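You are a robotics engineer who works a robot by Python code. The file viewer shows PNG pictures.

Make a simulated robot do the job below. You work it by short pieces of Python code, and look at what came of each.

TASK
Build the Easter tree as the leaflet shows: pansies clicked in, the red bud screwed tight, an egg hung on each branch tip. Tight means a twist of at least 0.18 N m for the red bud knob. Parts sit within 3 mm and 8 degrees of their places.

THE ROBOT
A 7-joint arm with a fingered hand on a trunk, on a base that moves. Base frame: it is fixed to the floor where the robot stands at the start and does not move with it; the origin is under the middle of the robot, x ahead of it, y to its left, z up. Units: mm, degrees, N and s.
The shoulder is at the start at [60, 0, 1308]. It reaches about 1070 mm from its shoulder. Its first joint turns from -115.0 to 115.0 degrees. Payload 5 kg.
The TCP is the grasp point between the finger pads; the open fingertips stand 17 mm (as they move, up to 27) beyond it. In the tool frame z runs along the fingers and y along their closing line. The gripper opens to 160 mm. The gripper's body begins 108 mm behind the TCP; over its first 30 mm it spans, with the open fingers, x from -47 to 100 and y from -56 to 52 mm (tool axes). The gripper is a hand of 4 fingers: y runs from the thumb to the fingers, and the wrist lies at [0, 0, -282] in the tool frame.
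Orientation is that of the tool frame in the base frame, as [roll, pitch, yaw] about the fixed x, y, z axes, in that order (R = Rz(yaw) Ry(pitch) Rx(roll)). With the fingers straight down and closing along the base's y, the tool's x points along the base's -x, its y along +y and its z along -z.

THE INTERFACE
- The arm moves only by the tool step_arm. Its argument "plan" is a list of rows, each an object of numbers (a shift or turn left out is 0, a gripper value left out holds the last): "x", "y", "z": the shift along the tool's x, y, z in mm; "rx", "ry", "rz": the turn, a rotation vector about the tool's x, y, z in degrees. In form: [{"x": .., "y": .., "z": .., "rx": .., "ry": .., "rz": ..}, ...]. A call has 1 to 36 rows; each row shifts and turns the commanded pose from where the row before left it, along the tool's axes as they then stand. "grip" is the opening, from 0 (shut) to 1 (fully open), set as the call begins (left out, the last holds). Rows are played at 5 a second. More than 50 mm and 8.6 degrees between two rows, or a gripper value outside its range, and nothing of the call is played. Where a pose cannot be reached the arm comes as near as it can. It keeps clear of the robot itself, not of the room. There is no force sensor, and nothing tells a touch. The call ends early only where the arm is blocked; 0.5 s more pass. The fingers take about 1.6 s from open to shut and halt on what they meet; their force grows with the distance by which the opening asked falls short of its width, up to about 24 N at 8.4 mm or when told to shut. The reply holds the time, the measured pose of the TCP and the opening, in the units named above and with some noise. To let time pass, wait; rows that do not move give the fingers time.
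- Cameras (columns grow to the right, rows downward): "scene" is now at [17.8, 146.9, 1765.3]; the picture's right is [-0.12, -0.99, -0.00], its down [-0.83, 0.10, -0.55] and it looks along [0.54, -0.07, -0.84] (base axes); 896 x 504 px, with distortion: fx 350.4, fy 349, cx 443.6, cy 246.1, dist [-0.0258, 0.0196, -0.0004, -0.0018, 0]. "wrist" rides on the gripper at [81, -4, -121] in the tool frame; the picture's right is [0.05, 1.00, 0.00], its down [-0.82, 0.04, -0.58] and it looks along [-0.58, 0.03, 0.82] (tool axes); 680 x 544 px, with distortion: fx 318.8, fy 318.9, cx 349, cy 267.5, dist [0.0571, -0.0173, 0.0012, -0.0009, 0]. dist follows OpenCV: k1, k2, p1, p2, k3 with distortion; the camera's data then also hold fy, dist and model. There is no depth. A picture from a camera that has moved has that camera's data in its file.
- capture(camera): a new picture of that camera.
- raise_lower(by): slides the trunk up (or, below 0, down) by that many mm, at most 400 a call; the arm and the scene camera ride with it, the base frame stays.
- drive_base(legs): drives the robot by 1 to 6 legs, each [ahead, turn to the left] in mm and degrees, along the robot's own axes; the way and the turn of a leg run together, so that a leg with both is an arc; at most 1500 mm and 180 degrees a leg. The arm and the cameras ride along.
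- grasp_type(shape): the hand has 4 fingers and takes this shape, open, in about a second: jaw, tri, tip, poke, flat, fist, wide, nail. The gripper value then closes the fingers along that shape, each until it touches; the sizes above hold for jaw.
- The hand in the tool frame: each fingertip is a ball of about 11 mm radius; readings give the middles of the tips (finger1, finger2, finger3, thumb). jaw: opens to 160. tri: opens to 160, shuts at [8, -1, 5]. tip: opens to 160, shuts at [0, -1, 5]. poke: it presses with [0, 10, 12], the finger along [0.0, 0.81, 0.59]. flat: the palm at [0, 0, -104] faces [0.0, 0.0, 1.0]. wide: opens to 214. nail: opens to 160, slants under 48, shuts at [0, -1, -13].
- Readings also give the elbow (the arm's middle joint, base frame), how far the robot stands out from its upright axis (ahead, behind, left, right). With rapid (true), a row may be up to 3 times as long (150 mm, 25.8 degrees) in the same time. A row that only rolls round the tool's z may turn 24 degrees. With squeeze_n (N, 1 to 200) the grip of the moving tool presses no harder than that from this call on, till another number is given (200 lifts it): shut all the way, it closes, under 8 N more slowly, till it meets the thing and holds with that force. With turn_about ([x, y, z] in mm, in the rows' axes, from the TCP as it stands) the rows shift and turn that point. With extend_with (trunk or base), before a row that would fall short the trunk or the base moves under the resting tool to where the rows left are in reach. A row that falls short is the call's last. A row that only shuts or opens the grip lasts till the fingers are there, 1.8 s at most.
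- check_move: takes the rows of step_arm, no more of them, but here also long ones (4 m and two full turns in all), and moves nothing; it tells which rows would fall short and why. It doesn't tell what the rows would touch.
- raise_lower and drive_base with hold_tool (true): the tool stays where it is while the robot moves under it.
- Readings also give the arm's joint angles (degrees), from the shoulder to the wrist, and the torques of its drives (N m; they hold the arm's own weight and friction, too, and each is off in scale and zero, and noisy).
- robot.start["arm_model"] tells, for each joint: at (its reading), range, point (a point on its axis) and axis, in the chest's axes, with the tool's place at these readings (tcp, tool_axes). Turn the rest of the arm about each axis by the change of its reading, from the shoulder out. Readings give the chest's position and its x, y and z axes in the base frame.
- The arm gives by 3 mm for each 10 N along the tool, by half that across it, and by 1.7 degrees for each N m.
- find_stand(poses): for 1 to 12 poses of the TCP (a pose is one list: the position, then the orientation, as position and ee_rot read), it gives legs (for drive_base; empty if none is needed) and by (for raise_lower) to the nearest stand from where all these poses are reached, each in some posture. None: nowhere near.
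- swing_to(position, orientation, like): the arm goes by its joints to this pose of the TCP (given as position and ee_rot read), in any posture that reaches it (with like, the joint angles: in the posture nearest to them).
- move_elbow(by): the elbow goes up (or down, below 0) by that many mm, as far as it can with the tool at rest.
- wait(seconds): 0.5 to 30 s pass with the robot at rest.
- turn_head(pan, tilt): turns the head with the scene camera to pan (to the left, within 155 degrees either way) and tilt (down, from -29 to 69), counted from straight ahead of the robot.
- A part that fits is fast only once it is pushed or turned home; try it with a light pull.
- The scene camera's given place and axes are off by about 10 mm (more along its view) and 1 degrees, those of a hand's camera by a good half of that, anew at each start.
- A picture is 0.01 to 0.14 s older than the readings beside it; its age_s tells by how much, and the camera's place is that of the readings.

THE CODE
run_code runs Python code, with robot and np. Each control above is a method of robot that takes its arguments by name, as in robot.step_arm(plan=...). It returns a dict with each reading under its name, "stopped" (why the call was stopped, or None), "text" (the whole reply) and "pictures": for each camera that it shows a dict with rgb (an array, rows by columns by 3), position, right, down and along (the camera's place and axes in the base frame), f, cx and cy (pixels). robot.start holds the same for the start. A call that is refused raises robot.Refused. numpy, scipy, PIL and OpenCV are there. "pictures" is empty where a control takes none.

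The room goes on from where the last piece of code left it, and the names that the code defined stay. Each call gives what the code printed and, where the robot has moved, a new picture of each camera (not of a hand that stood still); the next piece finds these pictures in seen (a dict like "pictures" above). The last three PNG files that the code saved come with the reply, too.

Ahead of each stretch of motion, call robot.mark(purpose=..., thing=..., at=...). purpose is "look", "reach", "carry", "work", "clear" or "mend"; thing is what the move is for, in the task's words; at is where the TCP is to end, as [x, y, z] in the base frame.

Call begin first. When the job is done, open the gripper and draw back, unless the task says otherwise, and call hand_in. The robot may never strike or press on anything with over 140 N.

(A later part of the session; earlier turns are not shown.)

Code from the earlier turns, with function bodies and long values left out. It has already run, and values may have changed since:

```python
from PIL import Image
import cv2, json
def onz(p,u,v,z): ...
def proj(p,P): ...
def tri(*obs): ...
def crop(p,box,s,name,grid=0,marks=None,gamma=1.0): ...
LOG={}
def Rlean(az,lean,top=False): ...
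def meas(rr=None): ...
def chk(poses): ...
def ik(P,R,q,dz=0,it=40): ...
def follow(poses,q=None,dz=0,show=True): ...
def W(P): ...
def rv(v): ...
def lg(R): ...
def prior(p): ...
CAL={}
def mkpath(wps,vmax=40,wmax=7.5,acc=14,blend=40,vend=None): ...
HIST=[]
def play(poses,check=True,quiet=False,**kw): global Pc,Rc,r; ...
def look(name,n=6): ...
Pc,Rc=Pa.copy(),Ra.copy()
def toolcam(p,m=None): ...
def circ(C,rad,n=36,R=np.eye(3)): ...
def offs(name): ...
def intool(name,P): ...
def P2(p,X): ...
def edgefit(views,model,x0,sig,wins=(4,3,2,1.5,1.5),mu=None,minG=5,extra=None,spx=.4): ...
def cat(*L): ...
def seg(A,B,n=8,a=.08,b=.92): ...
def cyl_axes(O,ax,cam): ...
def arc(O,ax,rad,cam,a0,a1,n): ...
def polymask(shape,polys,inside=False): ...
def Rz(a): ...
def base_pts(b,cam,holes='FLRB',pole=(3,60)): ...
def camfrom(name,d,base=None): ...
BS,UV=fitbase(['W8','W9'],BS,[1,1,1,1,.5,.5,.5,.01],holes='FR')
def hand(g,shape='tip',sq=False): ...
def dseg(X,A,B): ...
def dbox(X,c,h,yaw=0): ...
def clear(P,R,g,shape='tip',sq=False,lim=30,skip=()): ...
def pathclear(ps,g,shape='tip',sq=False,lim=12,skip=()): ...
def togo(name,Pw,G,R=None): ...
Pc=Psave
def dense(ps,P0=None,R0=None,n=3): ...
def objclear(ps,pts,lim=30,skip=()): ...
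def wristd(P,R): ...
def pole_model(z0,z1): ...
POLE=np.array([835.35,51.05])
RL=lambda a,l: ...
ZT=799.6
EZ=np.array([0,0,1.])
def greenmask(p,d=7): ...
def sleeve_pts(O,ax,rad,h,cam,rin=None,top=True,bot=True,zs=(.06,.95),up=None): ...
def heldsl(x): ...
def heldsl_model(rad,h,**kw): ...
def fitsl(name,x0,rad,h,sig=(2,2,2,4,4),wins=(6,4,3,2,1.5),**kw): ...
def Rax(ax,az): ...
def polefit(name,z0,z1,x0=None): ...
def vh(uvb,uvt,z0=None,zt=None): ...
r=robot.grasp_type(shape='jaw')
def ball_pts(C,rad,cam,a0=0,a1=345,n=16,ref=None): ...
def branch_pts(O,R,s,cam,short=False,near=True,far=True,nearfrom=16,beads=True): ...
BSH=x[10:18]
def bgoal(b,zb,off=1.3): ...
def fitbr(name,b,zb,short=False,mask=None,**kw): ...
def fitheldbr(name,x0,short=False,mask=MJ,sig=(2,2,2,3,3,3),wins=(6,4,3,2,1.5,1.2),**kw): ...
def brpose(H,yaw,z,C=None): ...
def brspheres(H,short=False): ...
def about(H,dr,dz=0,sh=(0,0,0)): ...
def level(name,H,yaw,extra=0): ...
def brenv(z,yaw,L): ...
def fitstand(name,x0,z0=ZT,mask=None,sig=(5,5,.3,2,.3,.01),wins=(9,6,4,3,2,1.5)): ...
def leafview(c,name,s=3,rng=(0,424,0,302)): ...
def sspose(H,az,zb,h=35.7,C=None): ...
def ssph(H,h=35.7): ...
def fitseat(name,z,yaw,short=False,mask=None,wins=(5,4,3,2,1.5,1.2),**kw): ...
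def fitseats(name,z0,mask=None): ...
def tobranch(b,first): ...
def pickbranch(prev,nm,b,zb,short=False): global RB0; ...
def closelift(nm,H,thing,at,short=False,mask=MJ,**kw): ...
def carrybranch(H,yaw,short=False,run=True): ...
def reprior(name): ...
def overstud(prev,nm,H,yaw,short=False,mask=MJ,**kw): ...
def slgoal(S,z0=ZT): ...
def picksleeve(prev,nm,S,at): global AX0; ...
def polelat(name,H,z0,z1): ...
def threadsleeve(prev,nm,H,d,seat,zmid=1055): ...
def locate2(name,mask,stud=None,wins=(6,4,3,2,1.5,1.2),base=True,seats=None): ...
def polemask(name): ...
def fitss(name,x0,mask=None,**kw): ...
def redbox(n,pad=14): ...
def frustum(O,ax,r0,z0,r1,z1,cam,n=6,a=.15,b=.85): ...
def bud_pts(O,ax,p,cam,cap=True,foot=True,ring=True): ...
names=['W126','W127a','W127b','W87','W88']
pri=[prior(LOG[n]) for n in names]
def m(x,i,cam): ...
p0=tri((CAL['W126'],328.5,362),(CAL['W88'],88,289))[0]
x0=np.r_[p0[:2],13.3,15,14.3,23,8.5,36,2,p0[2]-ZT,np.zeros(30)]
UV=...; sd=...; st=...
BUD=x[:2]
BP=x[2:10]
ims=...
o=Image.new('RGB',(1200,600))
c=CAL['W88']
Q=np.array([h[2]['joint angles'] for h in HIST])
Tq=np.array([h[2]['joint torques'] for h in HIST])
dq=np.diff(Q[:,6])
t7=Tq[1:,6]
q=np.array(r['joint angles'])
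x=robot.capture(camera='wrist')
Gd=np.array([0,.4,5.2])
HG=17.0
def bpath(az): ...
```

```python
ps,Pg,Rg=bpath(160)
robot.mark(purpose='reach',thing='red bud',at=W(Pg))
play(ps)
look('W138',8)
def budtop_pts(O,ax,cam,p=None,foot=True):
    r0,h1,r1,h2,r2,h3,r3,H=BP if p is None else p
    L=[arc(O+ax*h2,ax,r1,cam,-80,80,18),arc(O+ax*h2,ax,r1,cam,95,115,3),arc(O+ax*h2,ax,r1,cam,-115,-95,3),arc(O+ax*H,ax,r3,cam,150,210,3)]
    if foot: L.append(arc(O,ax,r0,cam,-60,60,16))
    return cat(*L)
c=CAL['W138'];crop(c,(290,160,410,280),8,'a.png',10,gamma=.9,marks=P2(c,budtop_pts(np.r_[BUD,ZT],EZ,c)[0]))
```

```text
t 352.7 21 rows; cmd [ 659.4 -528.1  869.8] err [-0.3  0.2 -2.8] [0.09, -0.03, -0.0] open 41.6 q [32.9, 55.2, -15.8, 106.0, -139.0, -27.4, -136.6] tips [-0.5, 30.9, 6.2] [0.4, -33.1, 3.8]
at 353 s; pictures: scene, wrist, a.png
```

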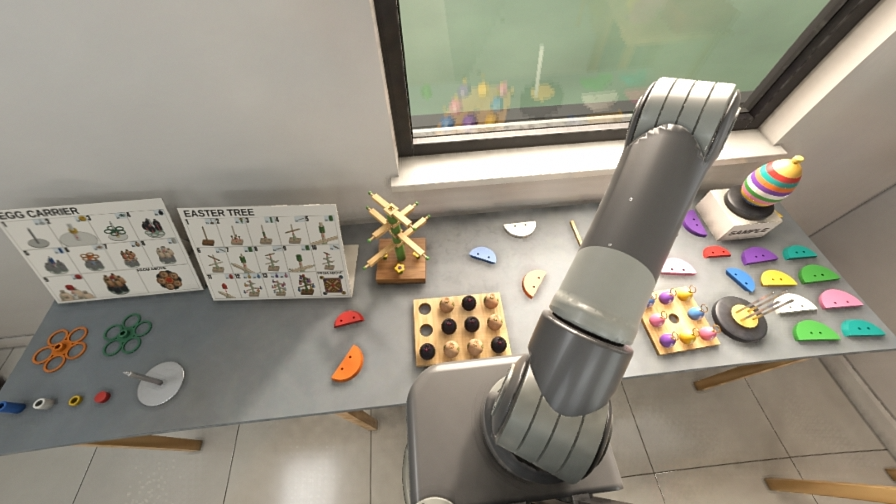

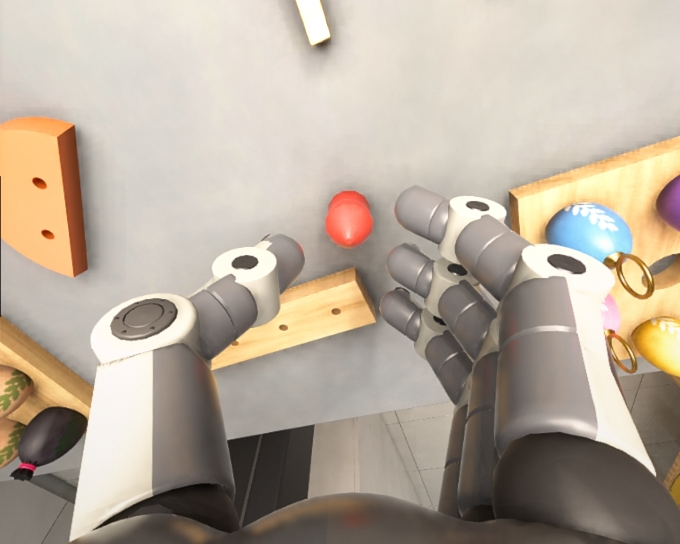

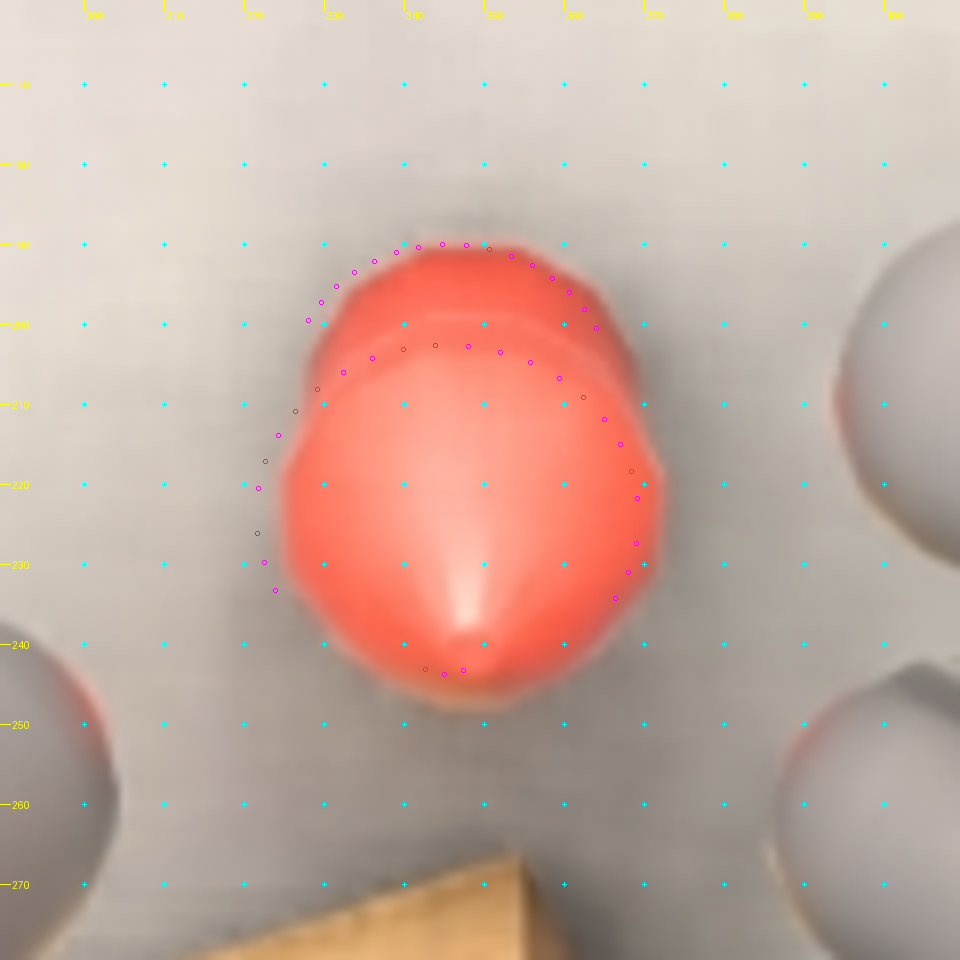

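```python
from scipy.spatial import ConvexHull
def budverts(p):
    r0,h1,r1,h2,r2,h3,r3,H=p;t=np.radians(np.arange(12)*30+15);return np.vstack([np.stack([r_*np.cos(t),r_*np.sin(t),0*t+z],1) for r_,z in((r0,0),(r0,h1),(r1,h2),(r2,h3),(r3,H))])
def budtopo(O,R,p,cam):
    V=O+budverts(p)@R.T;uv=P2(cam,V);out=[];hs=[np.arange(0,24),np.arange(12,60)];H_=[ids[ConvexHull(uv[ids]).vertices] for ids in hs]
    for k,h in enumerate(H_):
        other=uv[H_[1-k]].astype(np.float32)
        for a,b in zip(h,np.roll(h,-1)):
            n=int(np.linalg.norm(uv[a]-uv[b])/2.5)
            for s in (np.arange(n)+.5)/max(n,1):
                if cv2.pointPolygonTest(other,tuple(map(float,uv[a]+(uv[b]-uv[a])*s)),True)<-.7: out.append((a,b,s))
    return out
def budedge(O,R,p,topo):
    V=O+budverts(p)@R.T;a,b,s=map(np.array,zip(*topo));d=V[b]-V[a];return V[a]+d*s[:,None],d/np.linalg.norm(d,axis=1)[:,None]
names=['W138','W127a','W126','W87','W88'];pri=[prior(LOG[n]) for n in names]
x=np.r_[BUD+[-.6,-1.8],160.,13.8,13,14.9,21.6,9.2,33,2.7,39.2,np.zeros(30)];mu=x.copy()
for it in range(3):
    tp=[budtopo(np.r_[x[:2],ZT],Rz(x[2]),x[3:11],camfrom(n,x[11+6*i:17+6*i],pri[i])) for i,n in enumerate(names)]
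    def m(x,i,cam):
        c=camfrom(names[i],x[11+6*i:17+6*i],pri[i]);return budedge(np.r_[x[:2],ZT],Rz(x[2]),x[3:11],tp[i])+(c,)
    x,sd,UV,st=edgefit([CAL[n] for n in names],m,x,np.r_[3,3,8,1,.5,1,2,1.5,2,1,2,np.tile([.8]*3+[.1]*3,5)],wins=(4,3,2,1.5) if it==0 else (2,1.5),minG=4,mu=mu)
print(np.round(x[:17],2).tolist(),st);BP2=x[3:11];BUD2=x[:3].copy();CAL['W138']=camfrom('W138',x[11:17],pri[0])
ims=[crop(LOG[n],bx,s,None,10,gamma=.8,marks=UV[names.index(n)]) for n,bx,s in(('W138',(315,185,385,255),8.5),('W88',(65,200,185,320),5))]
o=Image.new('RGB',(1200,600));[o.paste(im,(600*i,0)) for i,im in enumerate(ims)];o.save('a.png')
```

```text
[659.26, -528.77, 163.28, 13.73, 12.91, 14.52, 21.93, 9.49, 32.47, 2.2, 40.44, 0.18, 1.39, -0.27, 0.04, -0.02, 0.0] [(55, 55, 0.28), (41, 41, 0.17), (35, 35, 0.14), (83, 83, 0.16), (96, 96, 0.19)]
at 353 s; pictures: a.png
```

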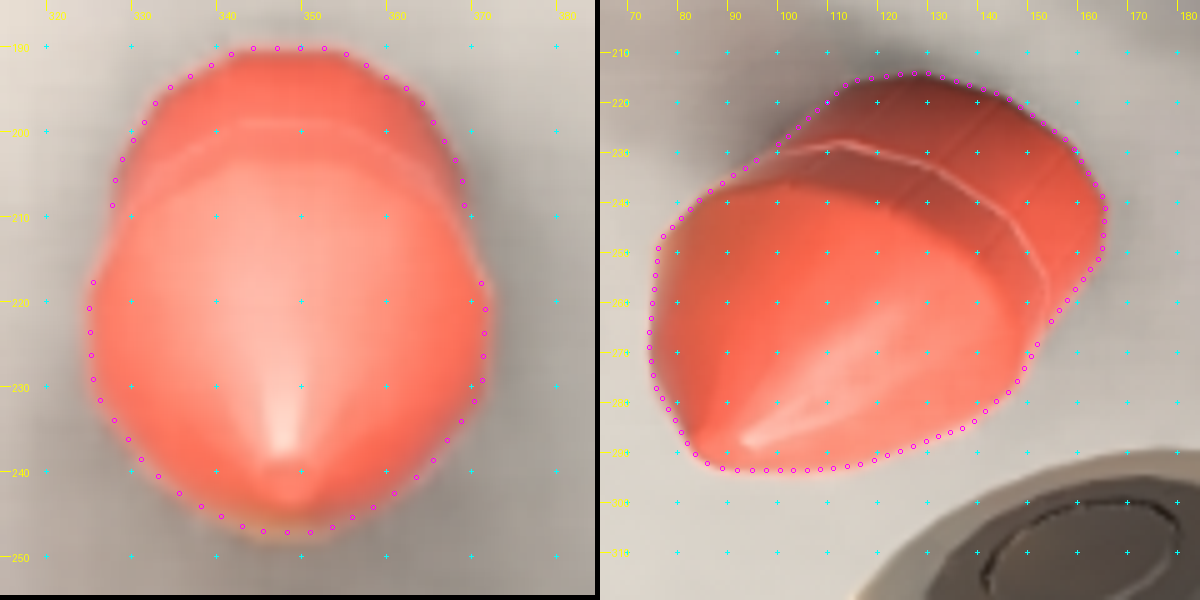

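```python
def fitbud(name,x0,tool,mask=None,sig=(2,2,1,3,3,10),wins=(5,4,3,2,1.5),quiet=False):
    "x = foot centre, tilt, yaw; in the tool frame (z flipped) or the table frame"
    c=toolcam(LOG[name]) if tool else dict(CAL[name]);R0=np.diag([-1.,1,-1]) if tool else np.eye(3)
    if mask is not None:c['mask']=mask
    x=np.array(x0,float);Rf=lambda x:R0@rv([x[3],x[4],0])@Rz(x[5])
    for it in range(2):
        tp=budtopo(x[:3],Rf(x),BP2,c)
        x,sd,UV,st=edgefit([c],lambda x,i,cam:budedge(x[:3],Rf(x),BP2,tp),x,sig,wins=wins if it==0 else(2,1.5),minG=4,mu=x0)
    if not quiet: print('bud',np.round(x,2).tolist(),np.round(sd,2).tolist(),st)
    return x,UV[0],st[0]
Gd=np.array([0,.4,22.8]);Rg=rv(-offs('W138')[1])@Rlean(163.3,0);Pg=togo('W138',np.r_[BUD2[:2],ZT],Gd,Rg)
ps=mkpath([(Pg+[0,0,25],Rg),(Pg,Rg)],vmax=13,acc=6,vend=3,blend=10);play(ps,squeeze_n=8)
look('W139',8);xb,uv,_=fitbud('W139',np.r_[BUD2[:2],ZT,0,0,BUD2[2]],False,sig=(2,2,1,.01,.01,3));e=intool('W139',xb[:3])-Gd;print('off',e)
crop(CAL['W139'],(280,200,420,310),7,'a.png',10,marks=uv)
```

```text
t 354.2 7 rows; cmd [ 659.3 -528.9  823.9] err [ 1.1 -0.8 -3.2] [0.26, -0.07, -0.13] open 41.6 q [35.1, 61.0, -13.1, 102.7, -139.3, -23.7, -141.4] tips [-0.5, 30.9, 6.2] [0.4, -33.1, 3.8]
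bud [660.53, -530.43, 800.79, -0.0, 0.0, 162.71] [0.14, 0.05, 0.21, 0.01, 0.01, 0.79] [(74, 74, 0.23)]
off [ 1.   0.3 -1.5]
at 354 s; pictures: scene, wrist, a.png
```

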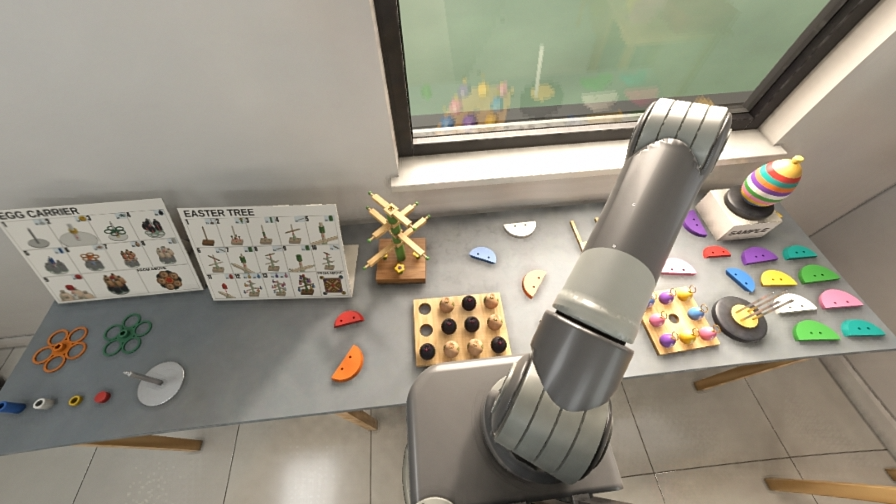

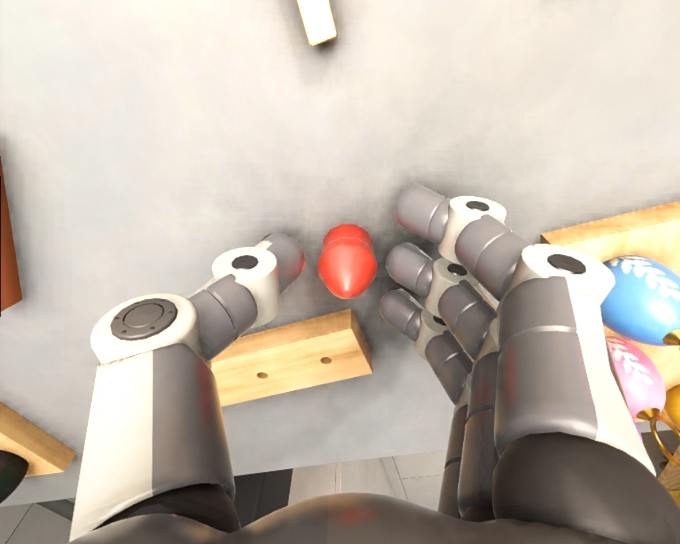

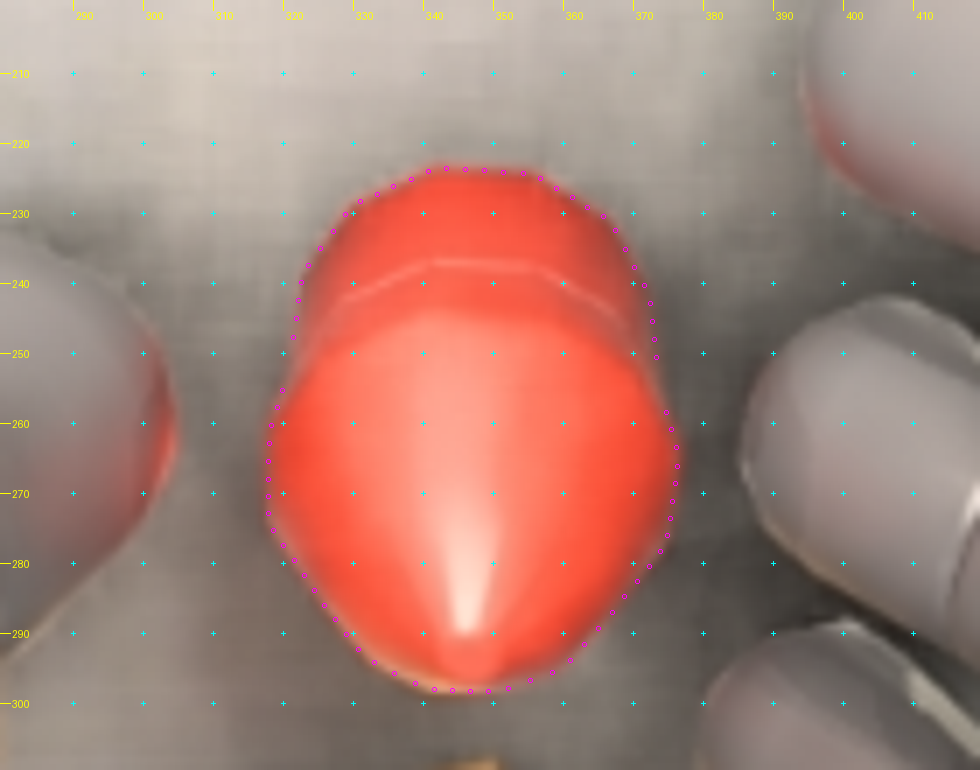

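```python
play([(Pc,Rc)],grip=18/160,squeeze_n=8);print(r['fingertips'])
robot.mark(purpose='carry',thing='red bud',at=W([*POLE,1115]))
Z=Pc.copy();play([(Z+[0,0,d],Rc) for d in (0,2,7,15,25)]);print(r['fingertips'])
MBD=polymask((544,680),[[(270,236),(323,236),(325,280),(270,295)],[(369,240),(420,228),(420,295),(369,282)],[(364,180),(420,180),(420,240),(374,232),(364,218)],[(358,290),(420,280),(420,340),(358,330)]])
look('W140',8);HD,uv,_=fitbud('W140',[.4,.7,22.4,0,0,0],True,MBD,sig=(2,2,.4,4,4,10))
crop(LOG['W140'],(280,200,420,310),7,'a.png',10,marks=uv)
```

```text
t 355.7 1 rows; cmd [ 659.3 -528.9  823.9] err [ 1.  -0.9 -2.7] [0.16, -0.04, -0.13] open 24.6 q [35.2, 61.0, -13.0, 102.8, -139.3, -23.6, -141.4] tips [0.2, 25.2, 6.9] [0.9, -22.7, 3.1]
[[29.7, 19.5, 5.5], [0.2, 25.2, 6.9], [-30.6, 19.3, 5.2], [0.9, -22.7, 3.1]]
t 357.1 5 rows; cmd [ 659.3 -528.9  848.9] err [ 1.1 -0.1 -3.1] [0.13, -0.13, -0.13] open 23.9 q [34.0, 57.8, -14.3, 104.5, -139.4, -25.6, -140.2] tips [0.2, 25.2, 6.9] [0.9, -22.7, 3.1]
[[29.7, 19.5, 5.5], [0.2, 25.2, 6.9], [-30.6, 19.3, 5.2], [0.9, -22.7, 3.1]]
bud [-0.23, 1.57, 22.52, -1.18, -2.19, -1.31] [0.18, 0.09, 0.37, 0.49, 0.52, 1.27] [(40, 70, 0.28)]
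at 357 s; pictures: scene, wrist, a.png
```

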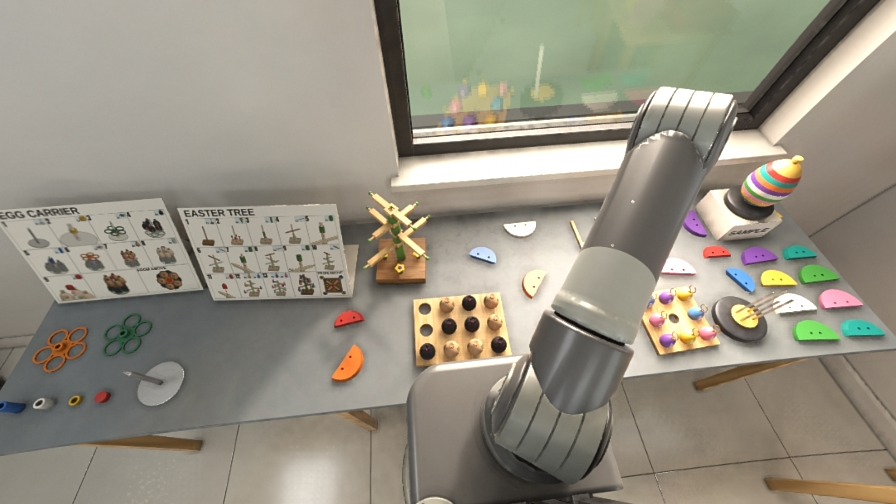

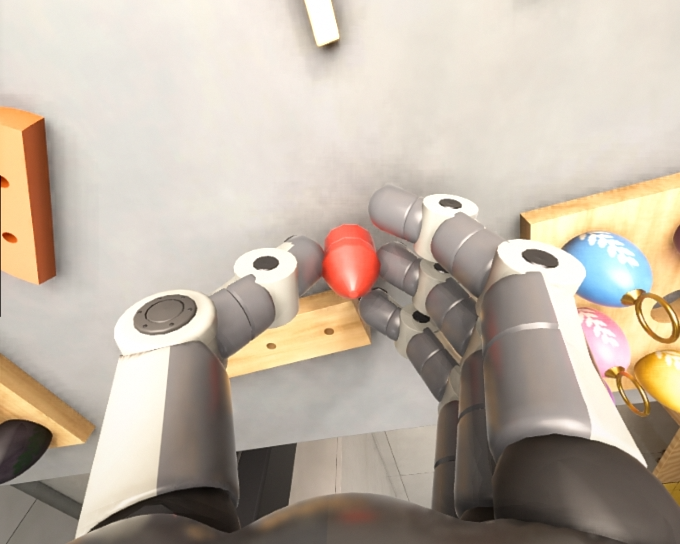

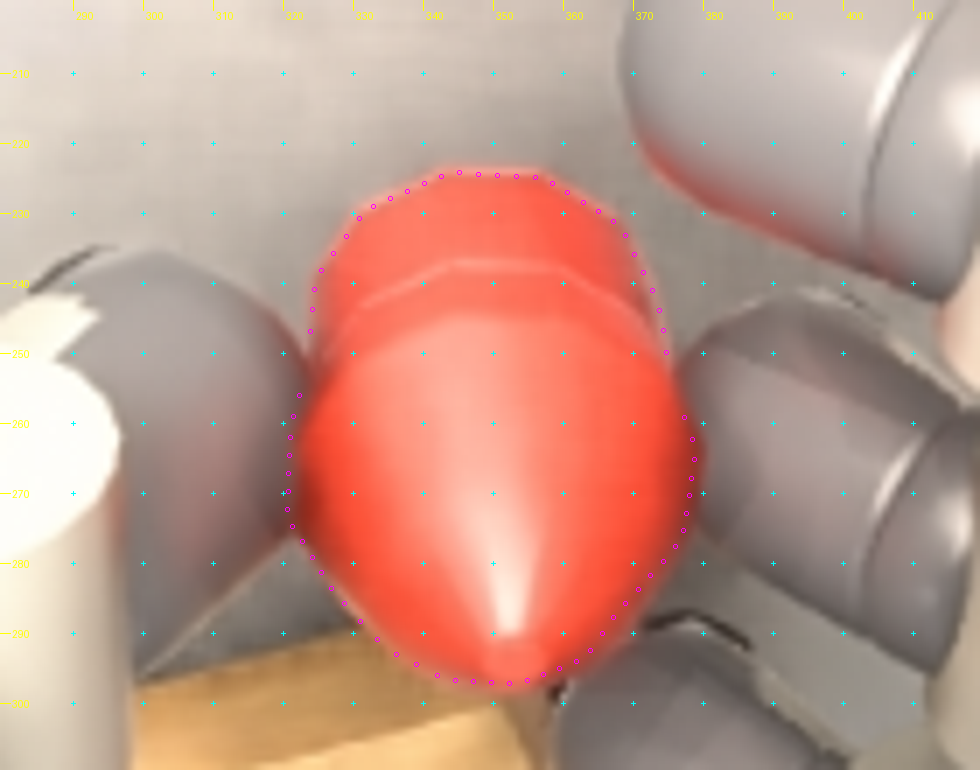

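```python
def budcarry(az):
    Rh=Rlean(az,0);Ph=np.r_[POLE,1105]-Rh@HD[:3]
    w=[(Pc+[10,15,75],Rlean(168,0),50),(np.r_[765,-200,1140],Rlean(163+(az-163)*.62,0),120),(Ph+[-12,-35,14],Rlean(az-4,0),20),(Ph,Rh)]
    return mkpath(w,vmax=45,wmax=8,acc=12,vend=6)
for az in (255,265,275):
    ps=budcarry(az);D=dense(ps);print(az,len(ps),pathclear(D[5:],20,'jaw',lim=30),objclear(D[5:],np.array([[0,1,9,14.5]])),min(wristd(*a) for a in D),chk(ps),follow(ps,show=False))
```

```text
255 22 {'f1-pole': 29.4, 'finger-pole': 22.2, 'thumb-pole': 24.8} {'pole': 10.0, 'b4': 25.0} 452.09728917237373 every row is in reach [ -23.2   31.4   -1.8   96.1 -162.2  -61.5 -127.3]
265 22 {'f1-pole': 28.3, 'finger-pole': 22.2, 'thumb-pole': 24.8} {'pole': 10.0, 'b4': 25.0} 452.0988901136365 every row is in reach [ -21.4   31.4    0.4   96.1 -163.7  -61.4 -136.2]
275 22 {'f1-pole': 27.4, 'finger-pole': 22.2, 'thumb-pole': 24.8} {'pole': 10.0, 'b4': 25.0} 452.10050909693217 every row is in reach [ -19.6   31.4    2.7   96.2 -165.2  -61.4 -145.1]
at 357 s; pictures: scene, wrist
```

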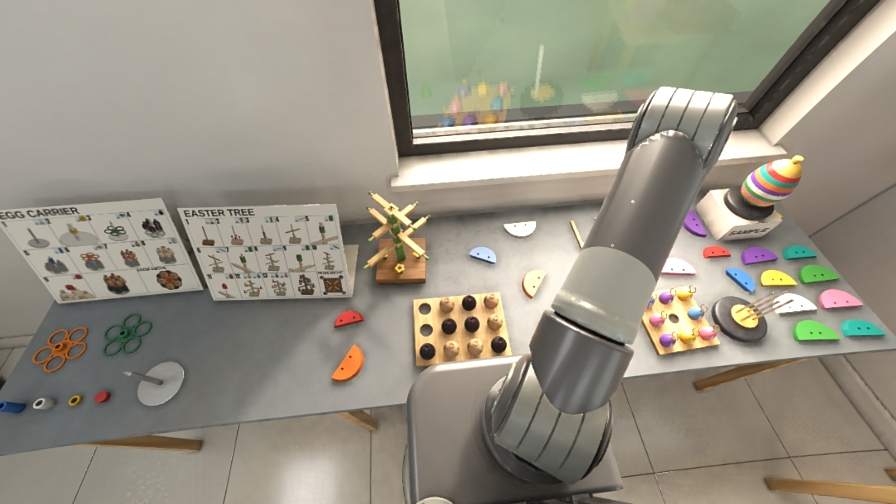

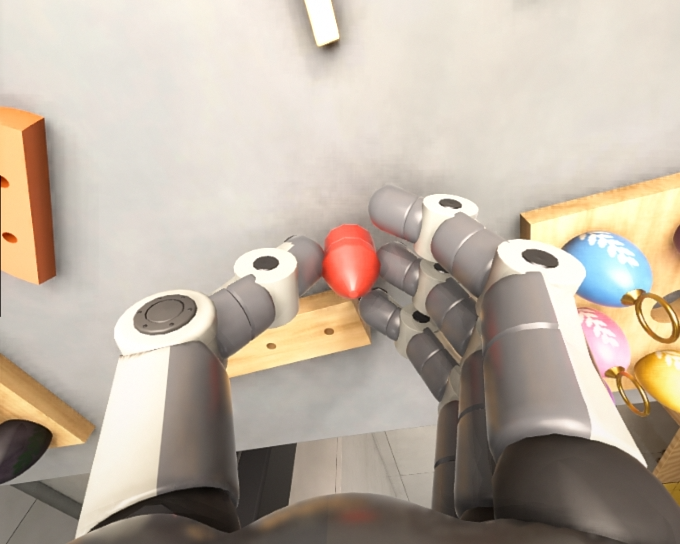

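```python
play(budcarry(265))
look('W141',8);HD2,uv,_=fitbud('W141',HD,True,MBD,sig=(2,2,.4,4,4,10))
SEAT=[(929.1,130.4,False),(977.2,220.2,False),(1025.1,130.6,True),(1073.1,220.5,True)]
crop(LOG['W141'],(180,30,520,330),3.4,'a.png',20,marks=uv)
```

```text
t 361.8 22 rows; cmd [ 833.8   51.4 1127.5] err [ 1.  -2.1 -1.3] [0.12, 0.19, 0.1] open 23.5 q [-32.3, 32.4, -14.2, 95.9, -153.6, -62.1, -143.6] tips [-0.3, 24.0, 6.8] [0.9, -22.7, 3.1]
bud [0.33, 1.43, 22.45, -2.09, -0.15, -0.2] [0.17, 0.09, 0.37, 0.35, 0.54, 1.18] [(41, 75, 0.19)]
at 362 s; pictures: scene, wrist, a.png
```

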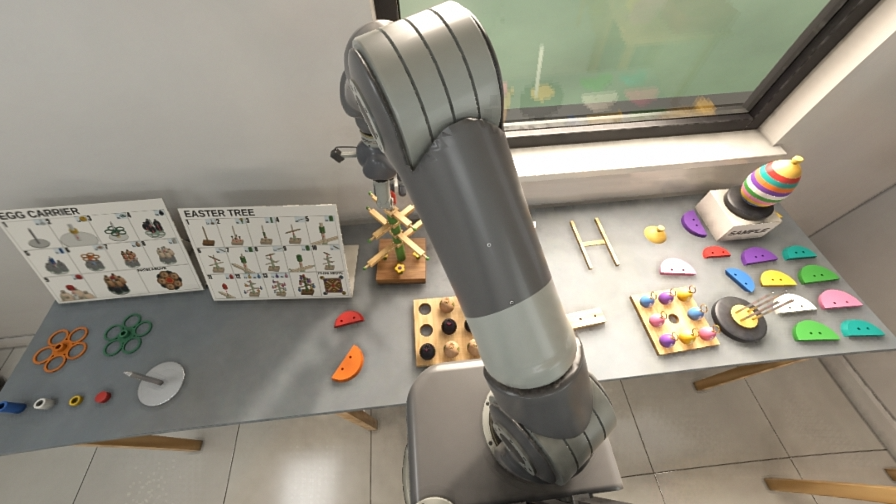

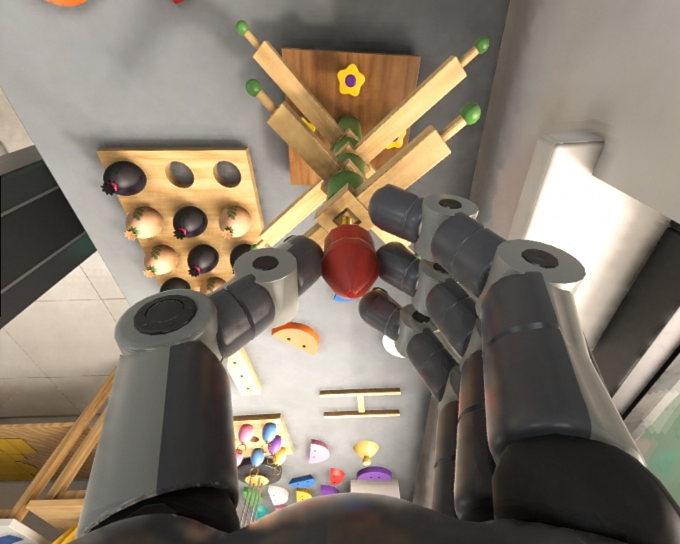

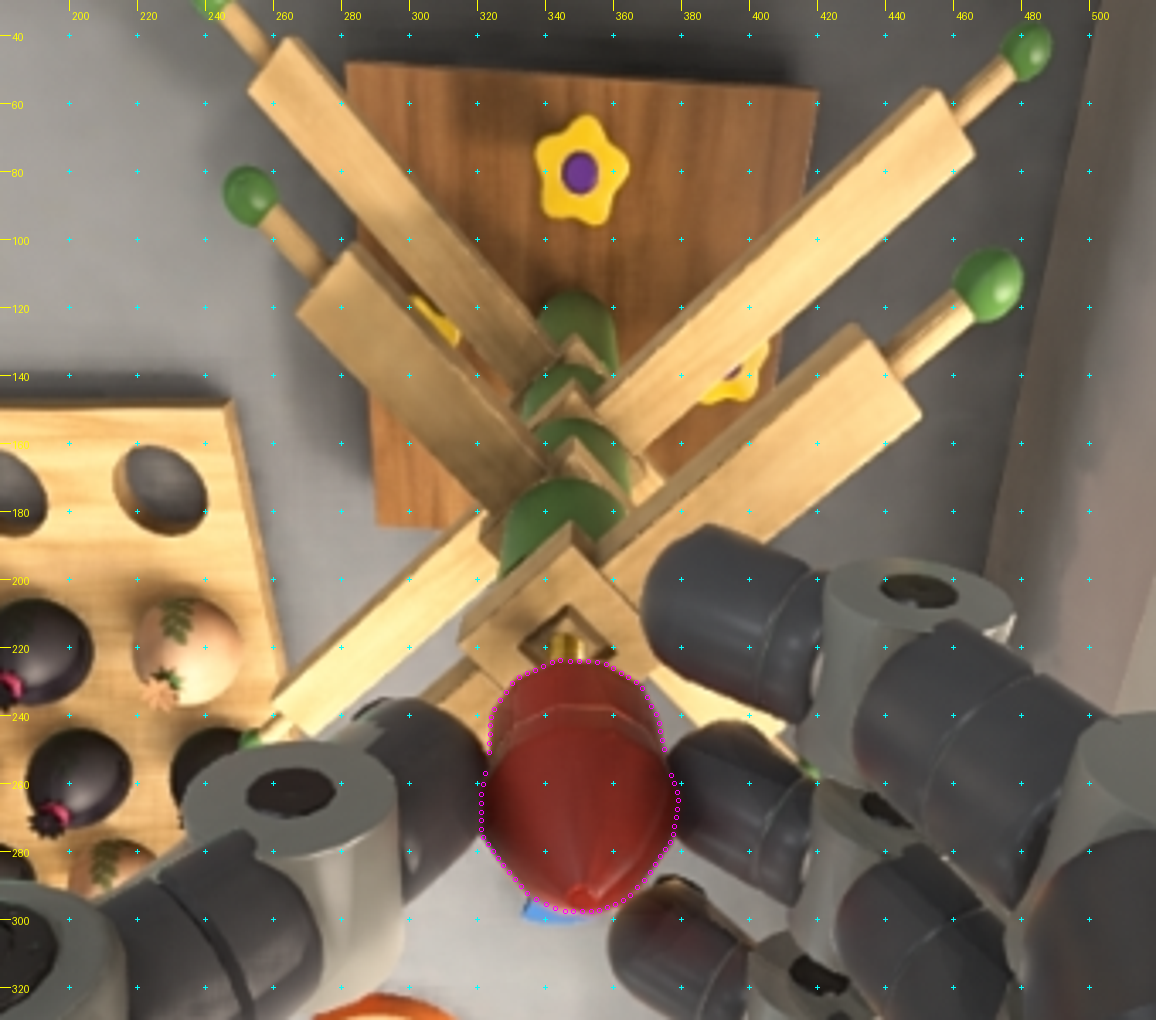

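```python
def tree_pts(seats,cam,base=True,dy=None,db=0):
    L=[]
    for k,(z,y,s) in enumerate(seats):
        a,t=branch_pts(np.r_[POLE,z],Rz(y+(0 if dy is None else dy[k])),BSH,cam,s,nearfrom=20)
        L.append((a,t) if k==3 else (a[36:],t[36:]))
    if base: b=np.array(BS,float);b[4]+=db;L.append(base_pts(b,cam,''))
    return cat(*L)
def tree_sdf(X):
    d=dseg(X,[*POLE,835],[*POLE,1060])-13.5;d=np.where(X[:,2]>1067,99,d)
    for z,y,s in SEAT: d=np.minimum(d,np.minimum(dbox(X,[*POLE,z],[68.6 if s else 108.6,7.9,5.8],y),dbox(X,[*POLE,z],[14,14,5.8],y)))
    return d
def visible(X,cam,S):
    "S: occluding spheres in the table frame"
    v=cam['position']-X;D=np.linalg.norm(v,axis=1);v=v/D[:,None];ok=np.ones(len(X),bool)
    for s in np.arange(8,230,3.): ok&=(tree_sdf(X+v*s)>.8+s*.004)|(s>D-20)
    for C in S:
        w=C[:3]-X;t=np.clip((w*v).sum(1),0,D);ok&=np.linalg.norm(w-v*t[:,None],axis=1)>C[3]
    return ok
def handS(name,g,shape='jaw',extra=()):
    P,R=CAL[name]['tool'];h=hand(g,shape);S=np.vstack([h[k] for k in('thumb','finger','f1','f3')]+[np.array(e,float).reshape(-1,4) for e in extra]);S=S.copy();S[:,3]+=1.5;S[:,:3]=P+S[:,:3]@R.T;return S
def locate3(name,g,shape='jaw',extra=(),world=(),wins=(6,4,3,2,1.5,1.2),ps=(1.2,.2),base=True):
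    pri=prior(LOG[name]);q=dict(CAL[name]);q['mask']=np.ones((544,680),bool);q['mask'][485:]=False
    S=handS(name,g,shape,extra)
    if len(world): S=np.vstack([S,world])
    ok=visible(tree_pts(SEAT,q,base)[0],q,S)&((tree_pts(SEAT,q,base)[0]-q['position'])@q['along']>40)
    def m(x,i,cam):
        c=camfrom(name,x[:6],pri);a,t=tree_pts(SEAT,c,base,x[7:11],x[6]);return a[ok],t[ok],c
    x,sd,UV,st=edgefit([q],m,np.zeros(11),[ps[0]]*3+[ps[1]]*3+[.4]+[.4]*4,wins=wins,minG=4)
    CAL[name]=camfrom(name,x[:6],pri);print('cam',np.round(x,2).tolist(),np.round(sd[:6],2).tolist(),st);return UV[0]
BX=[[0,1.5,16,15],[0,1.5,2,15],[0,1.5,-10,9]]
uv=locate3('W141',22,extra=[BX]);P,R=CAL['W141']['tool'];print('foot-stud',P+R@HD2[:3]-np.r_[POLE,1092.4])
c=CAL['W141'];crop(c,(200,20,520,300),3.6,'a.png',20,marks=np.vstack([uv,P2(c,circ(np.r_[POLE,1079],3,12))]))
```

```text
cam [0.23, 0.03, 1.33, -0.29, -0.17, 0.06, 0.68, 0.09, 0.03, 0.07, 0.4] [0.07, 0.08, 0.13, 0.03, 0.03, 0.07] [(271, 286, 0.27)]
foot-stud [ 1.  -1.2 13.3]
at 362 s; pictures: a.png
```

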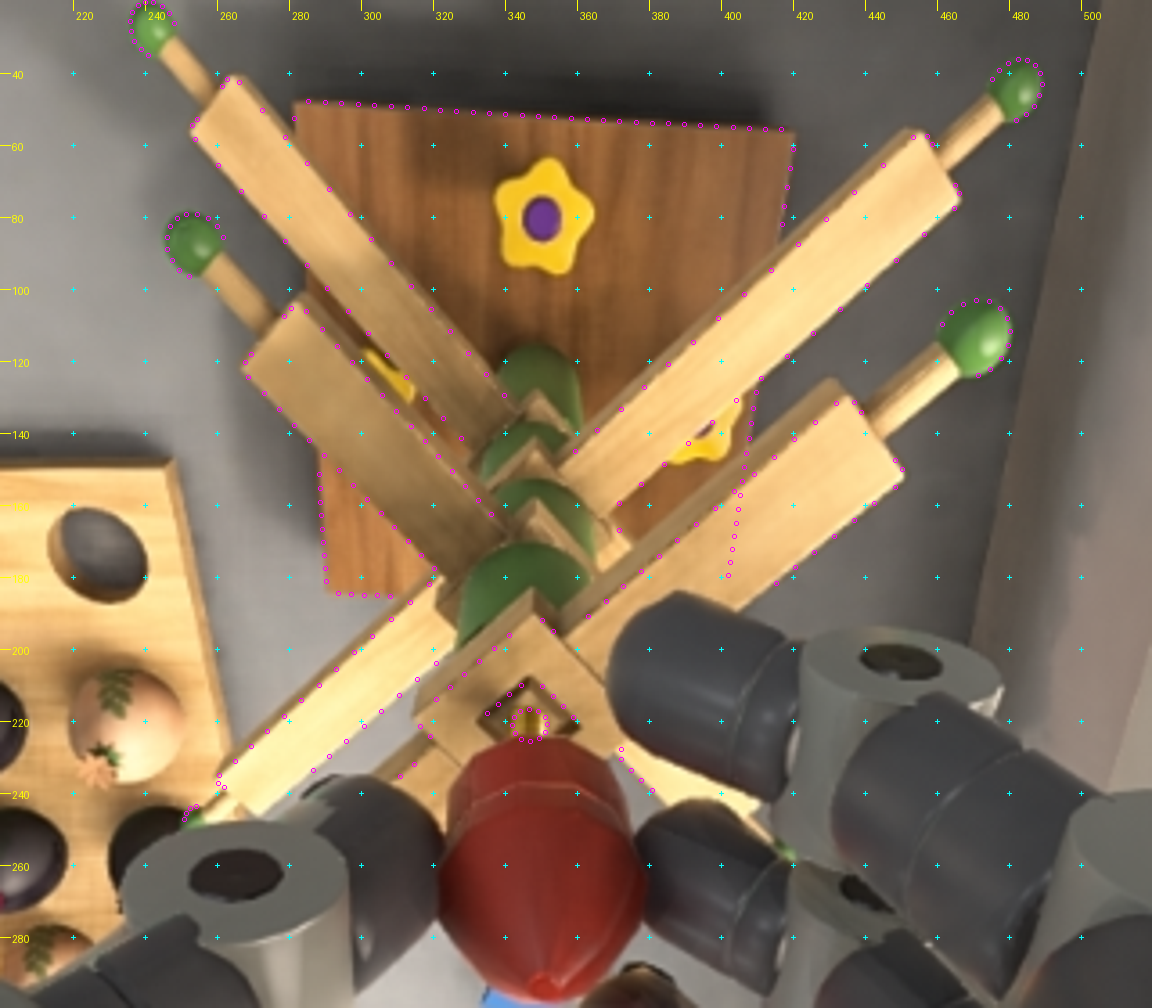

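```python
import inspect,time
crop(CAL['W141'],(0,0,680,544),1.5,'a.png')
crop(CAL['W141'],(270,200,430,400),5,'b.png',grid=20)
print(HD2, BX)
```

```text
[ 0.3  1.4 22.5 -2.1 -0.1 -0.2] [[0, 1.5, 16, 15], [0, 1.5, 2, 15], [0, 1.5, -10, 9]]
at 362 s; pictures: a.png, b.png
```

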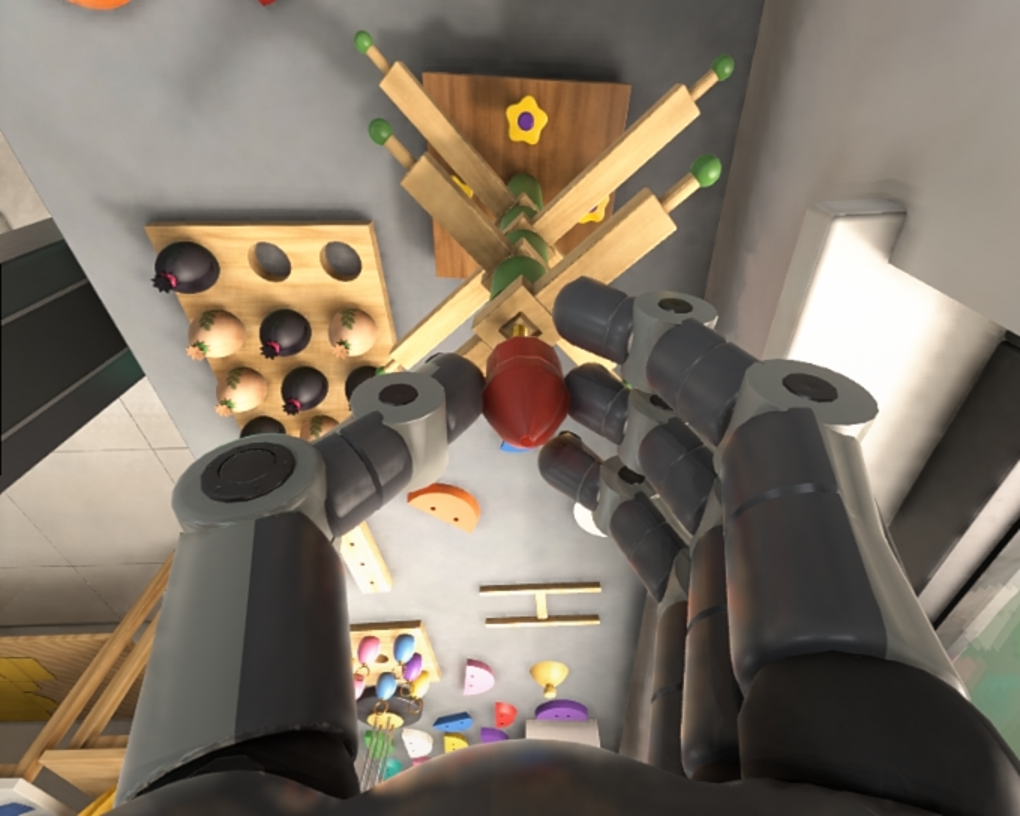

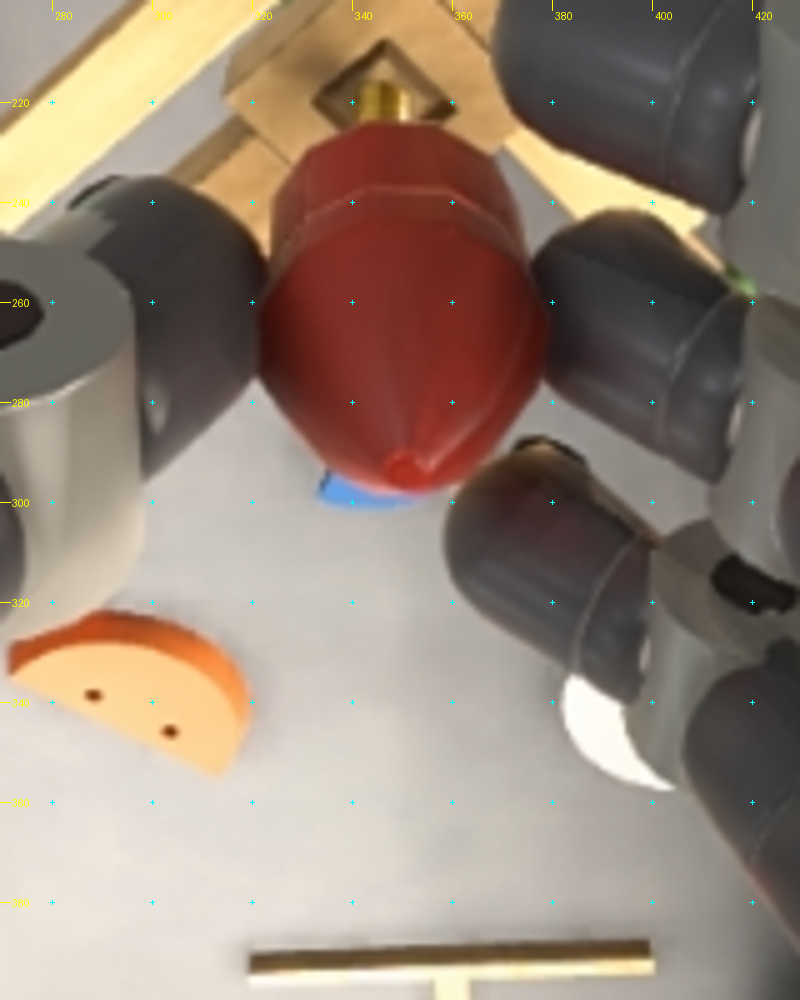

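```python
robot.mark(purpose='carry',thing='red bud',at=W((832.8,52.6,1112)))
play(mkpath([(Pc+np.array([-1.0,1.2,-12.3]),Rc)],vmax=8,acc=5))
look('W142');uv=locate3('W142',22,extra=[BX]) if np.ndim(BX)==1 else locate3('W142',22,extra=BX)
x,uv2,st=fitbud('W142',HD2,True,MBD,sig=(2,2,.4,4,4,10))
Pt,Rt=CAL['W142']['tool'];print('foot',Pt+Rt@x[:3],'vs',POLE, 'tilt of tool',np.round(lg(Rt@Rc.T),2))
crop(CAL['W142'],(270,180,430,340),6,'b.png',grid=20,marks=uv2)
```

```text
t 362.9 4 rows; cmd [ 832.8   52.6 1115.2] err [ 1.2 -0.9 -1.2] [0.12, 0.19, 0.1] open 23.5 q [-32.5, 33.3, -14.0, 96.6, -153.9, -60.2, -144.1] tips [-0.3, 24.0, 6.8] [0.9, -22.7, 3.1]
cam [-0.53, 0.42, 0.78, -0.22, -0.13, -0.04, 0.62, -0.05, -0.07, -0.05, 0.18] [0.08, 0.09, 0.14, 0.03, 0.03, 0.07] [(247, 258, 0.27)]
bud [0.02, 1.52, 22.4, -2.1, -1.12, -0.56] [0.17, 0.09, 0.37, 0.36, 0.53, 1.22] [(41, 74, 0.24)]
foot [ 834.5   52.  1092.6] vs [835.4  51. ] tilt of tool [-0.2  0.1  0. ]
at 363 s; pictures: scene, wrist, b.png
```

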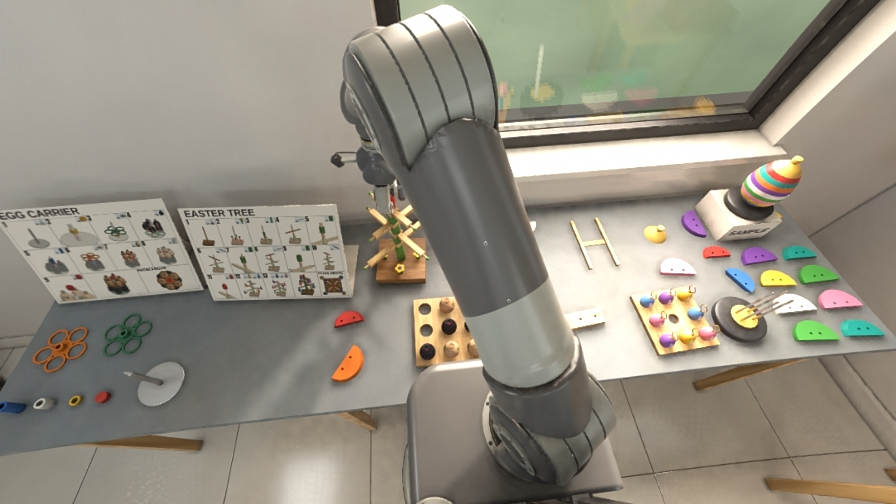

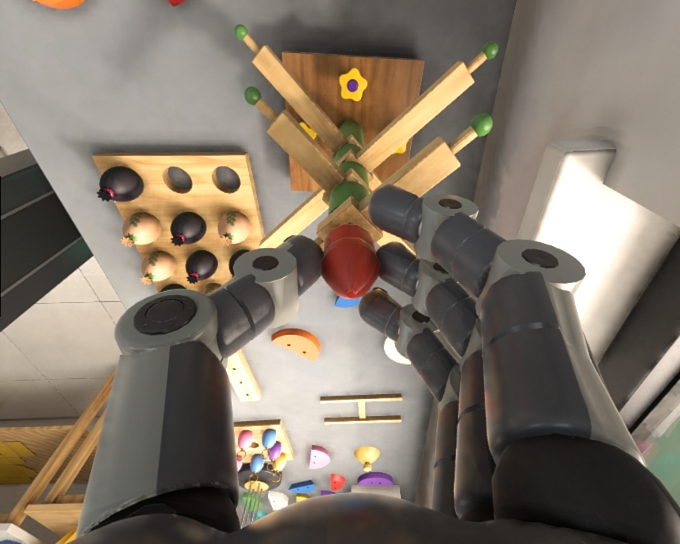

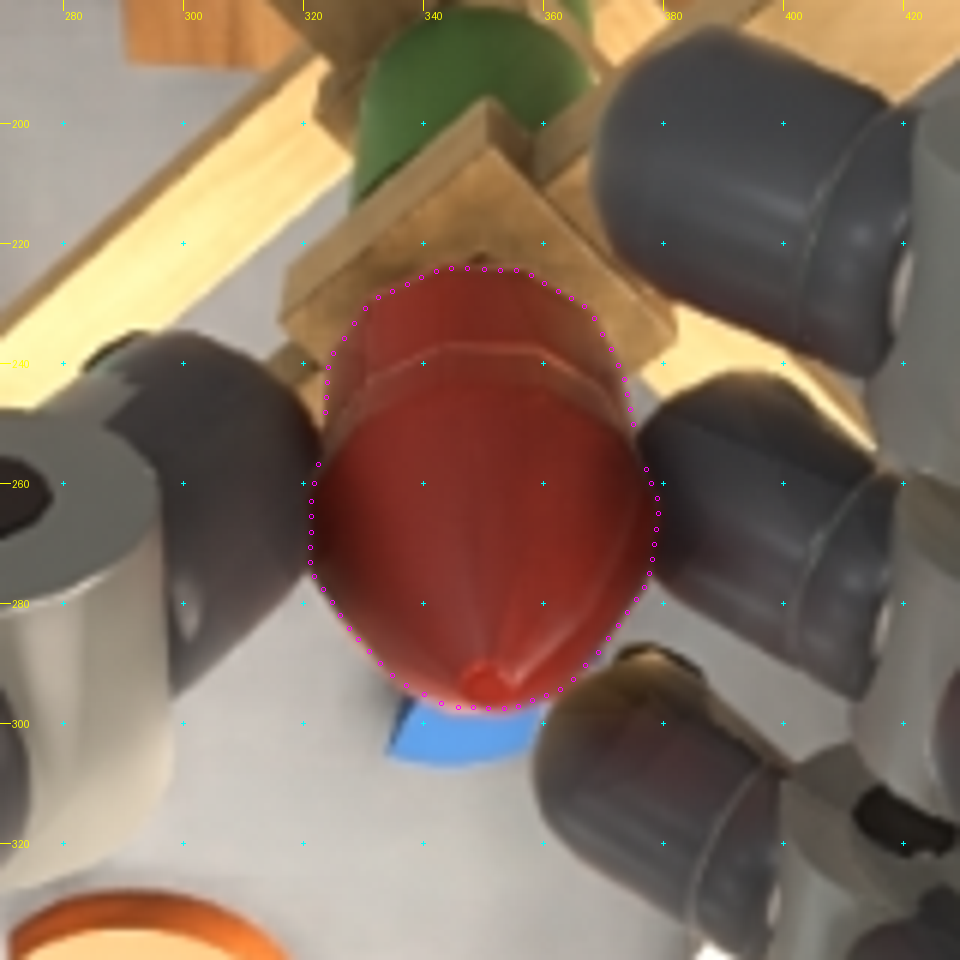

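```python
for n in ['W140','W141','W142']:
    Pt,Rt=CAL[n]['tool'];print(n,'foot',np.round(Pt+Rt@np.array(HD2[:3]),2),'tool',np.round(Pt,2),'cmd',LOG[n]['cmd'][0],'meas',np.round(meas(LOG[n]['read'])[0],2), 'prior',np.round(prior(LOG[n])[0],2))
c=CAL['W141']
pts=np.array([[POLE[0]+3*np.cos(a),POLE[1]+3*np.sin(a),z] for z in (1079,1084) for a in np.linspace(0,2*np.pi,16)])
crop(c,(310,190,380,240),14,'a.png',marks=proj(c,pts))
```

```text
W140 foot [ 660.2 -530.5  824.9] tool [ 660.3 -529.   847.4] cmd [ 659.3 -528.9  848.9] meas [ 660.4 -529.   845.8] prior [ 660.3 -529.   847.4]
W141 foot [ 836.4   49.8 1105.7] tool [ 834.9   49.7 1128.2] cmd [ 833.8   51.4 1127.5] meas [ 834.8   49.3 1126.2] prior [ 834.7   49.7 1126.8]
W142 foot [ 834.5   52.3 1092.6] tool [ 833.1   52.2 1115. ] cmd [ 832.8   52.6 1115.2] meas [ 834.    51.7 1114. ] prior [ 833.6   51.8 1114.3]
at 363 s; pictures: a.png
```

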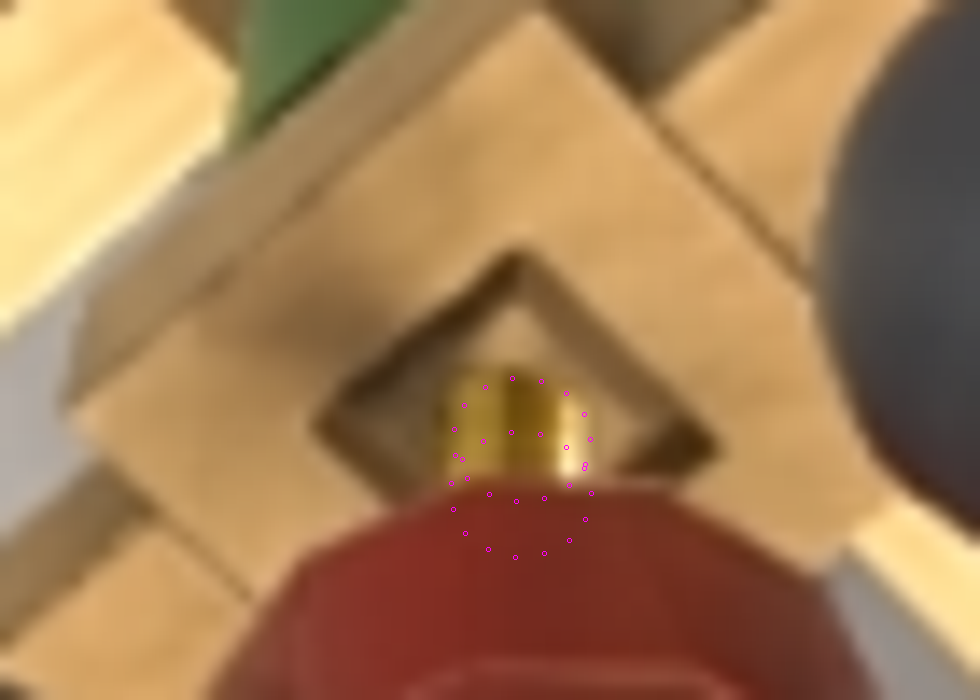

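```python
def budstate(name,g=22,show=True):
    look(name);locate3(name,g,extra=BX)
    x,uv2,st=fitbud(name,HD2,True,MBD,sig=(2,2,1.5,4,4,10))
    Pt,Rt=CAL[name]['tool'];print('foot',np.round(Pt+Rt@x[:3],2),'tool',np.round(Pt,2),'tool tilt',np.round(lg(Rt@Rc.T),2),'torq',r['joint torques'])
    if show: crop(CAL[name],(270,170,430,330),5,'b.png',grid=20,marks=uv2)
    return x
play(mkpath([(Pc+np.array([0.4,-0.6,-3.2]),Rc)],vmax=3,acc=5))
x=budstate('W143')
```

```text
t 363.7 2 rows; cmd [ 833.2   52.  1112. ] err [ 0.7 -1.1 -1.6] [0.12, 0.19, 0.1] open 23.5 q [-32.4, 33.5, -14.0, 96.8, -153.9, -59.8, -144.4] tips [-0.3, 24.0, 6.8] [0.9, -22.7, 3.1]
cam [-0.26, 0.43, 0.94, -0.12, -0.06, -0.04, 0.66, -0.05, -0.1, -0.07, -0.01] [0.08, 0.08, 0.14, 0.03, 0.03, 0.07] [(246, 254, 0.29)]
bud [0.29, 1.63, 22.34, -1.91, -0.15, -0.24] [0.33, 0.09, 0.8, 0.37, 0.99, 1.21] [(41, 75, 0.21)]
foot [ 834.8   51.6 1089.8] tool [ 833.2   51.5 1112.2] tool tilt [-0.1  0.2  0. ] torq [0.53, -21.6, -2.36, -6.56, -0.03, 0.11, 0.07]
at 364 s; pictures: scene, wrist, b.png
```

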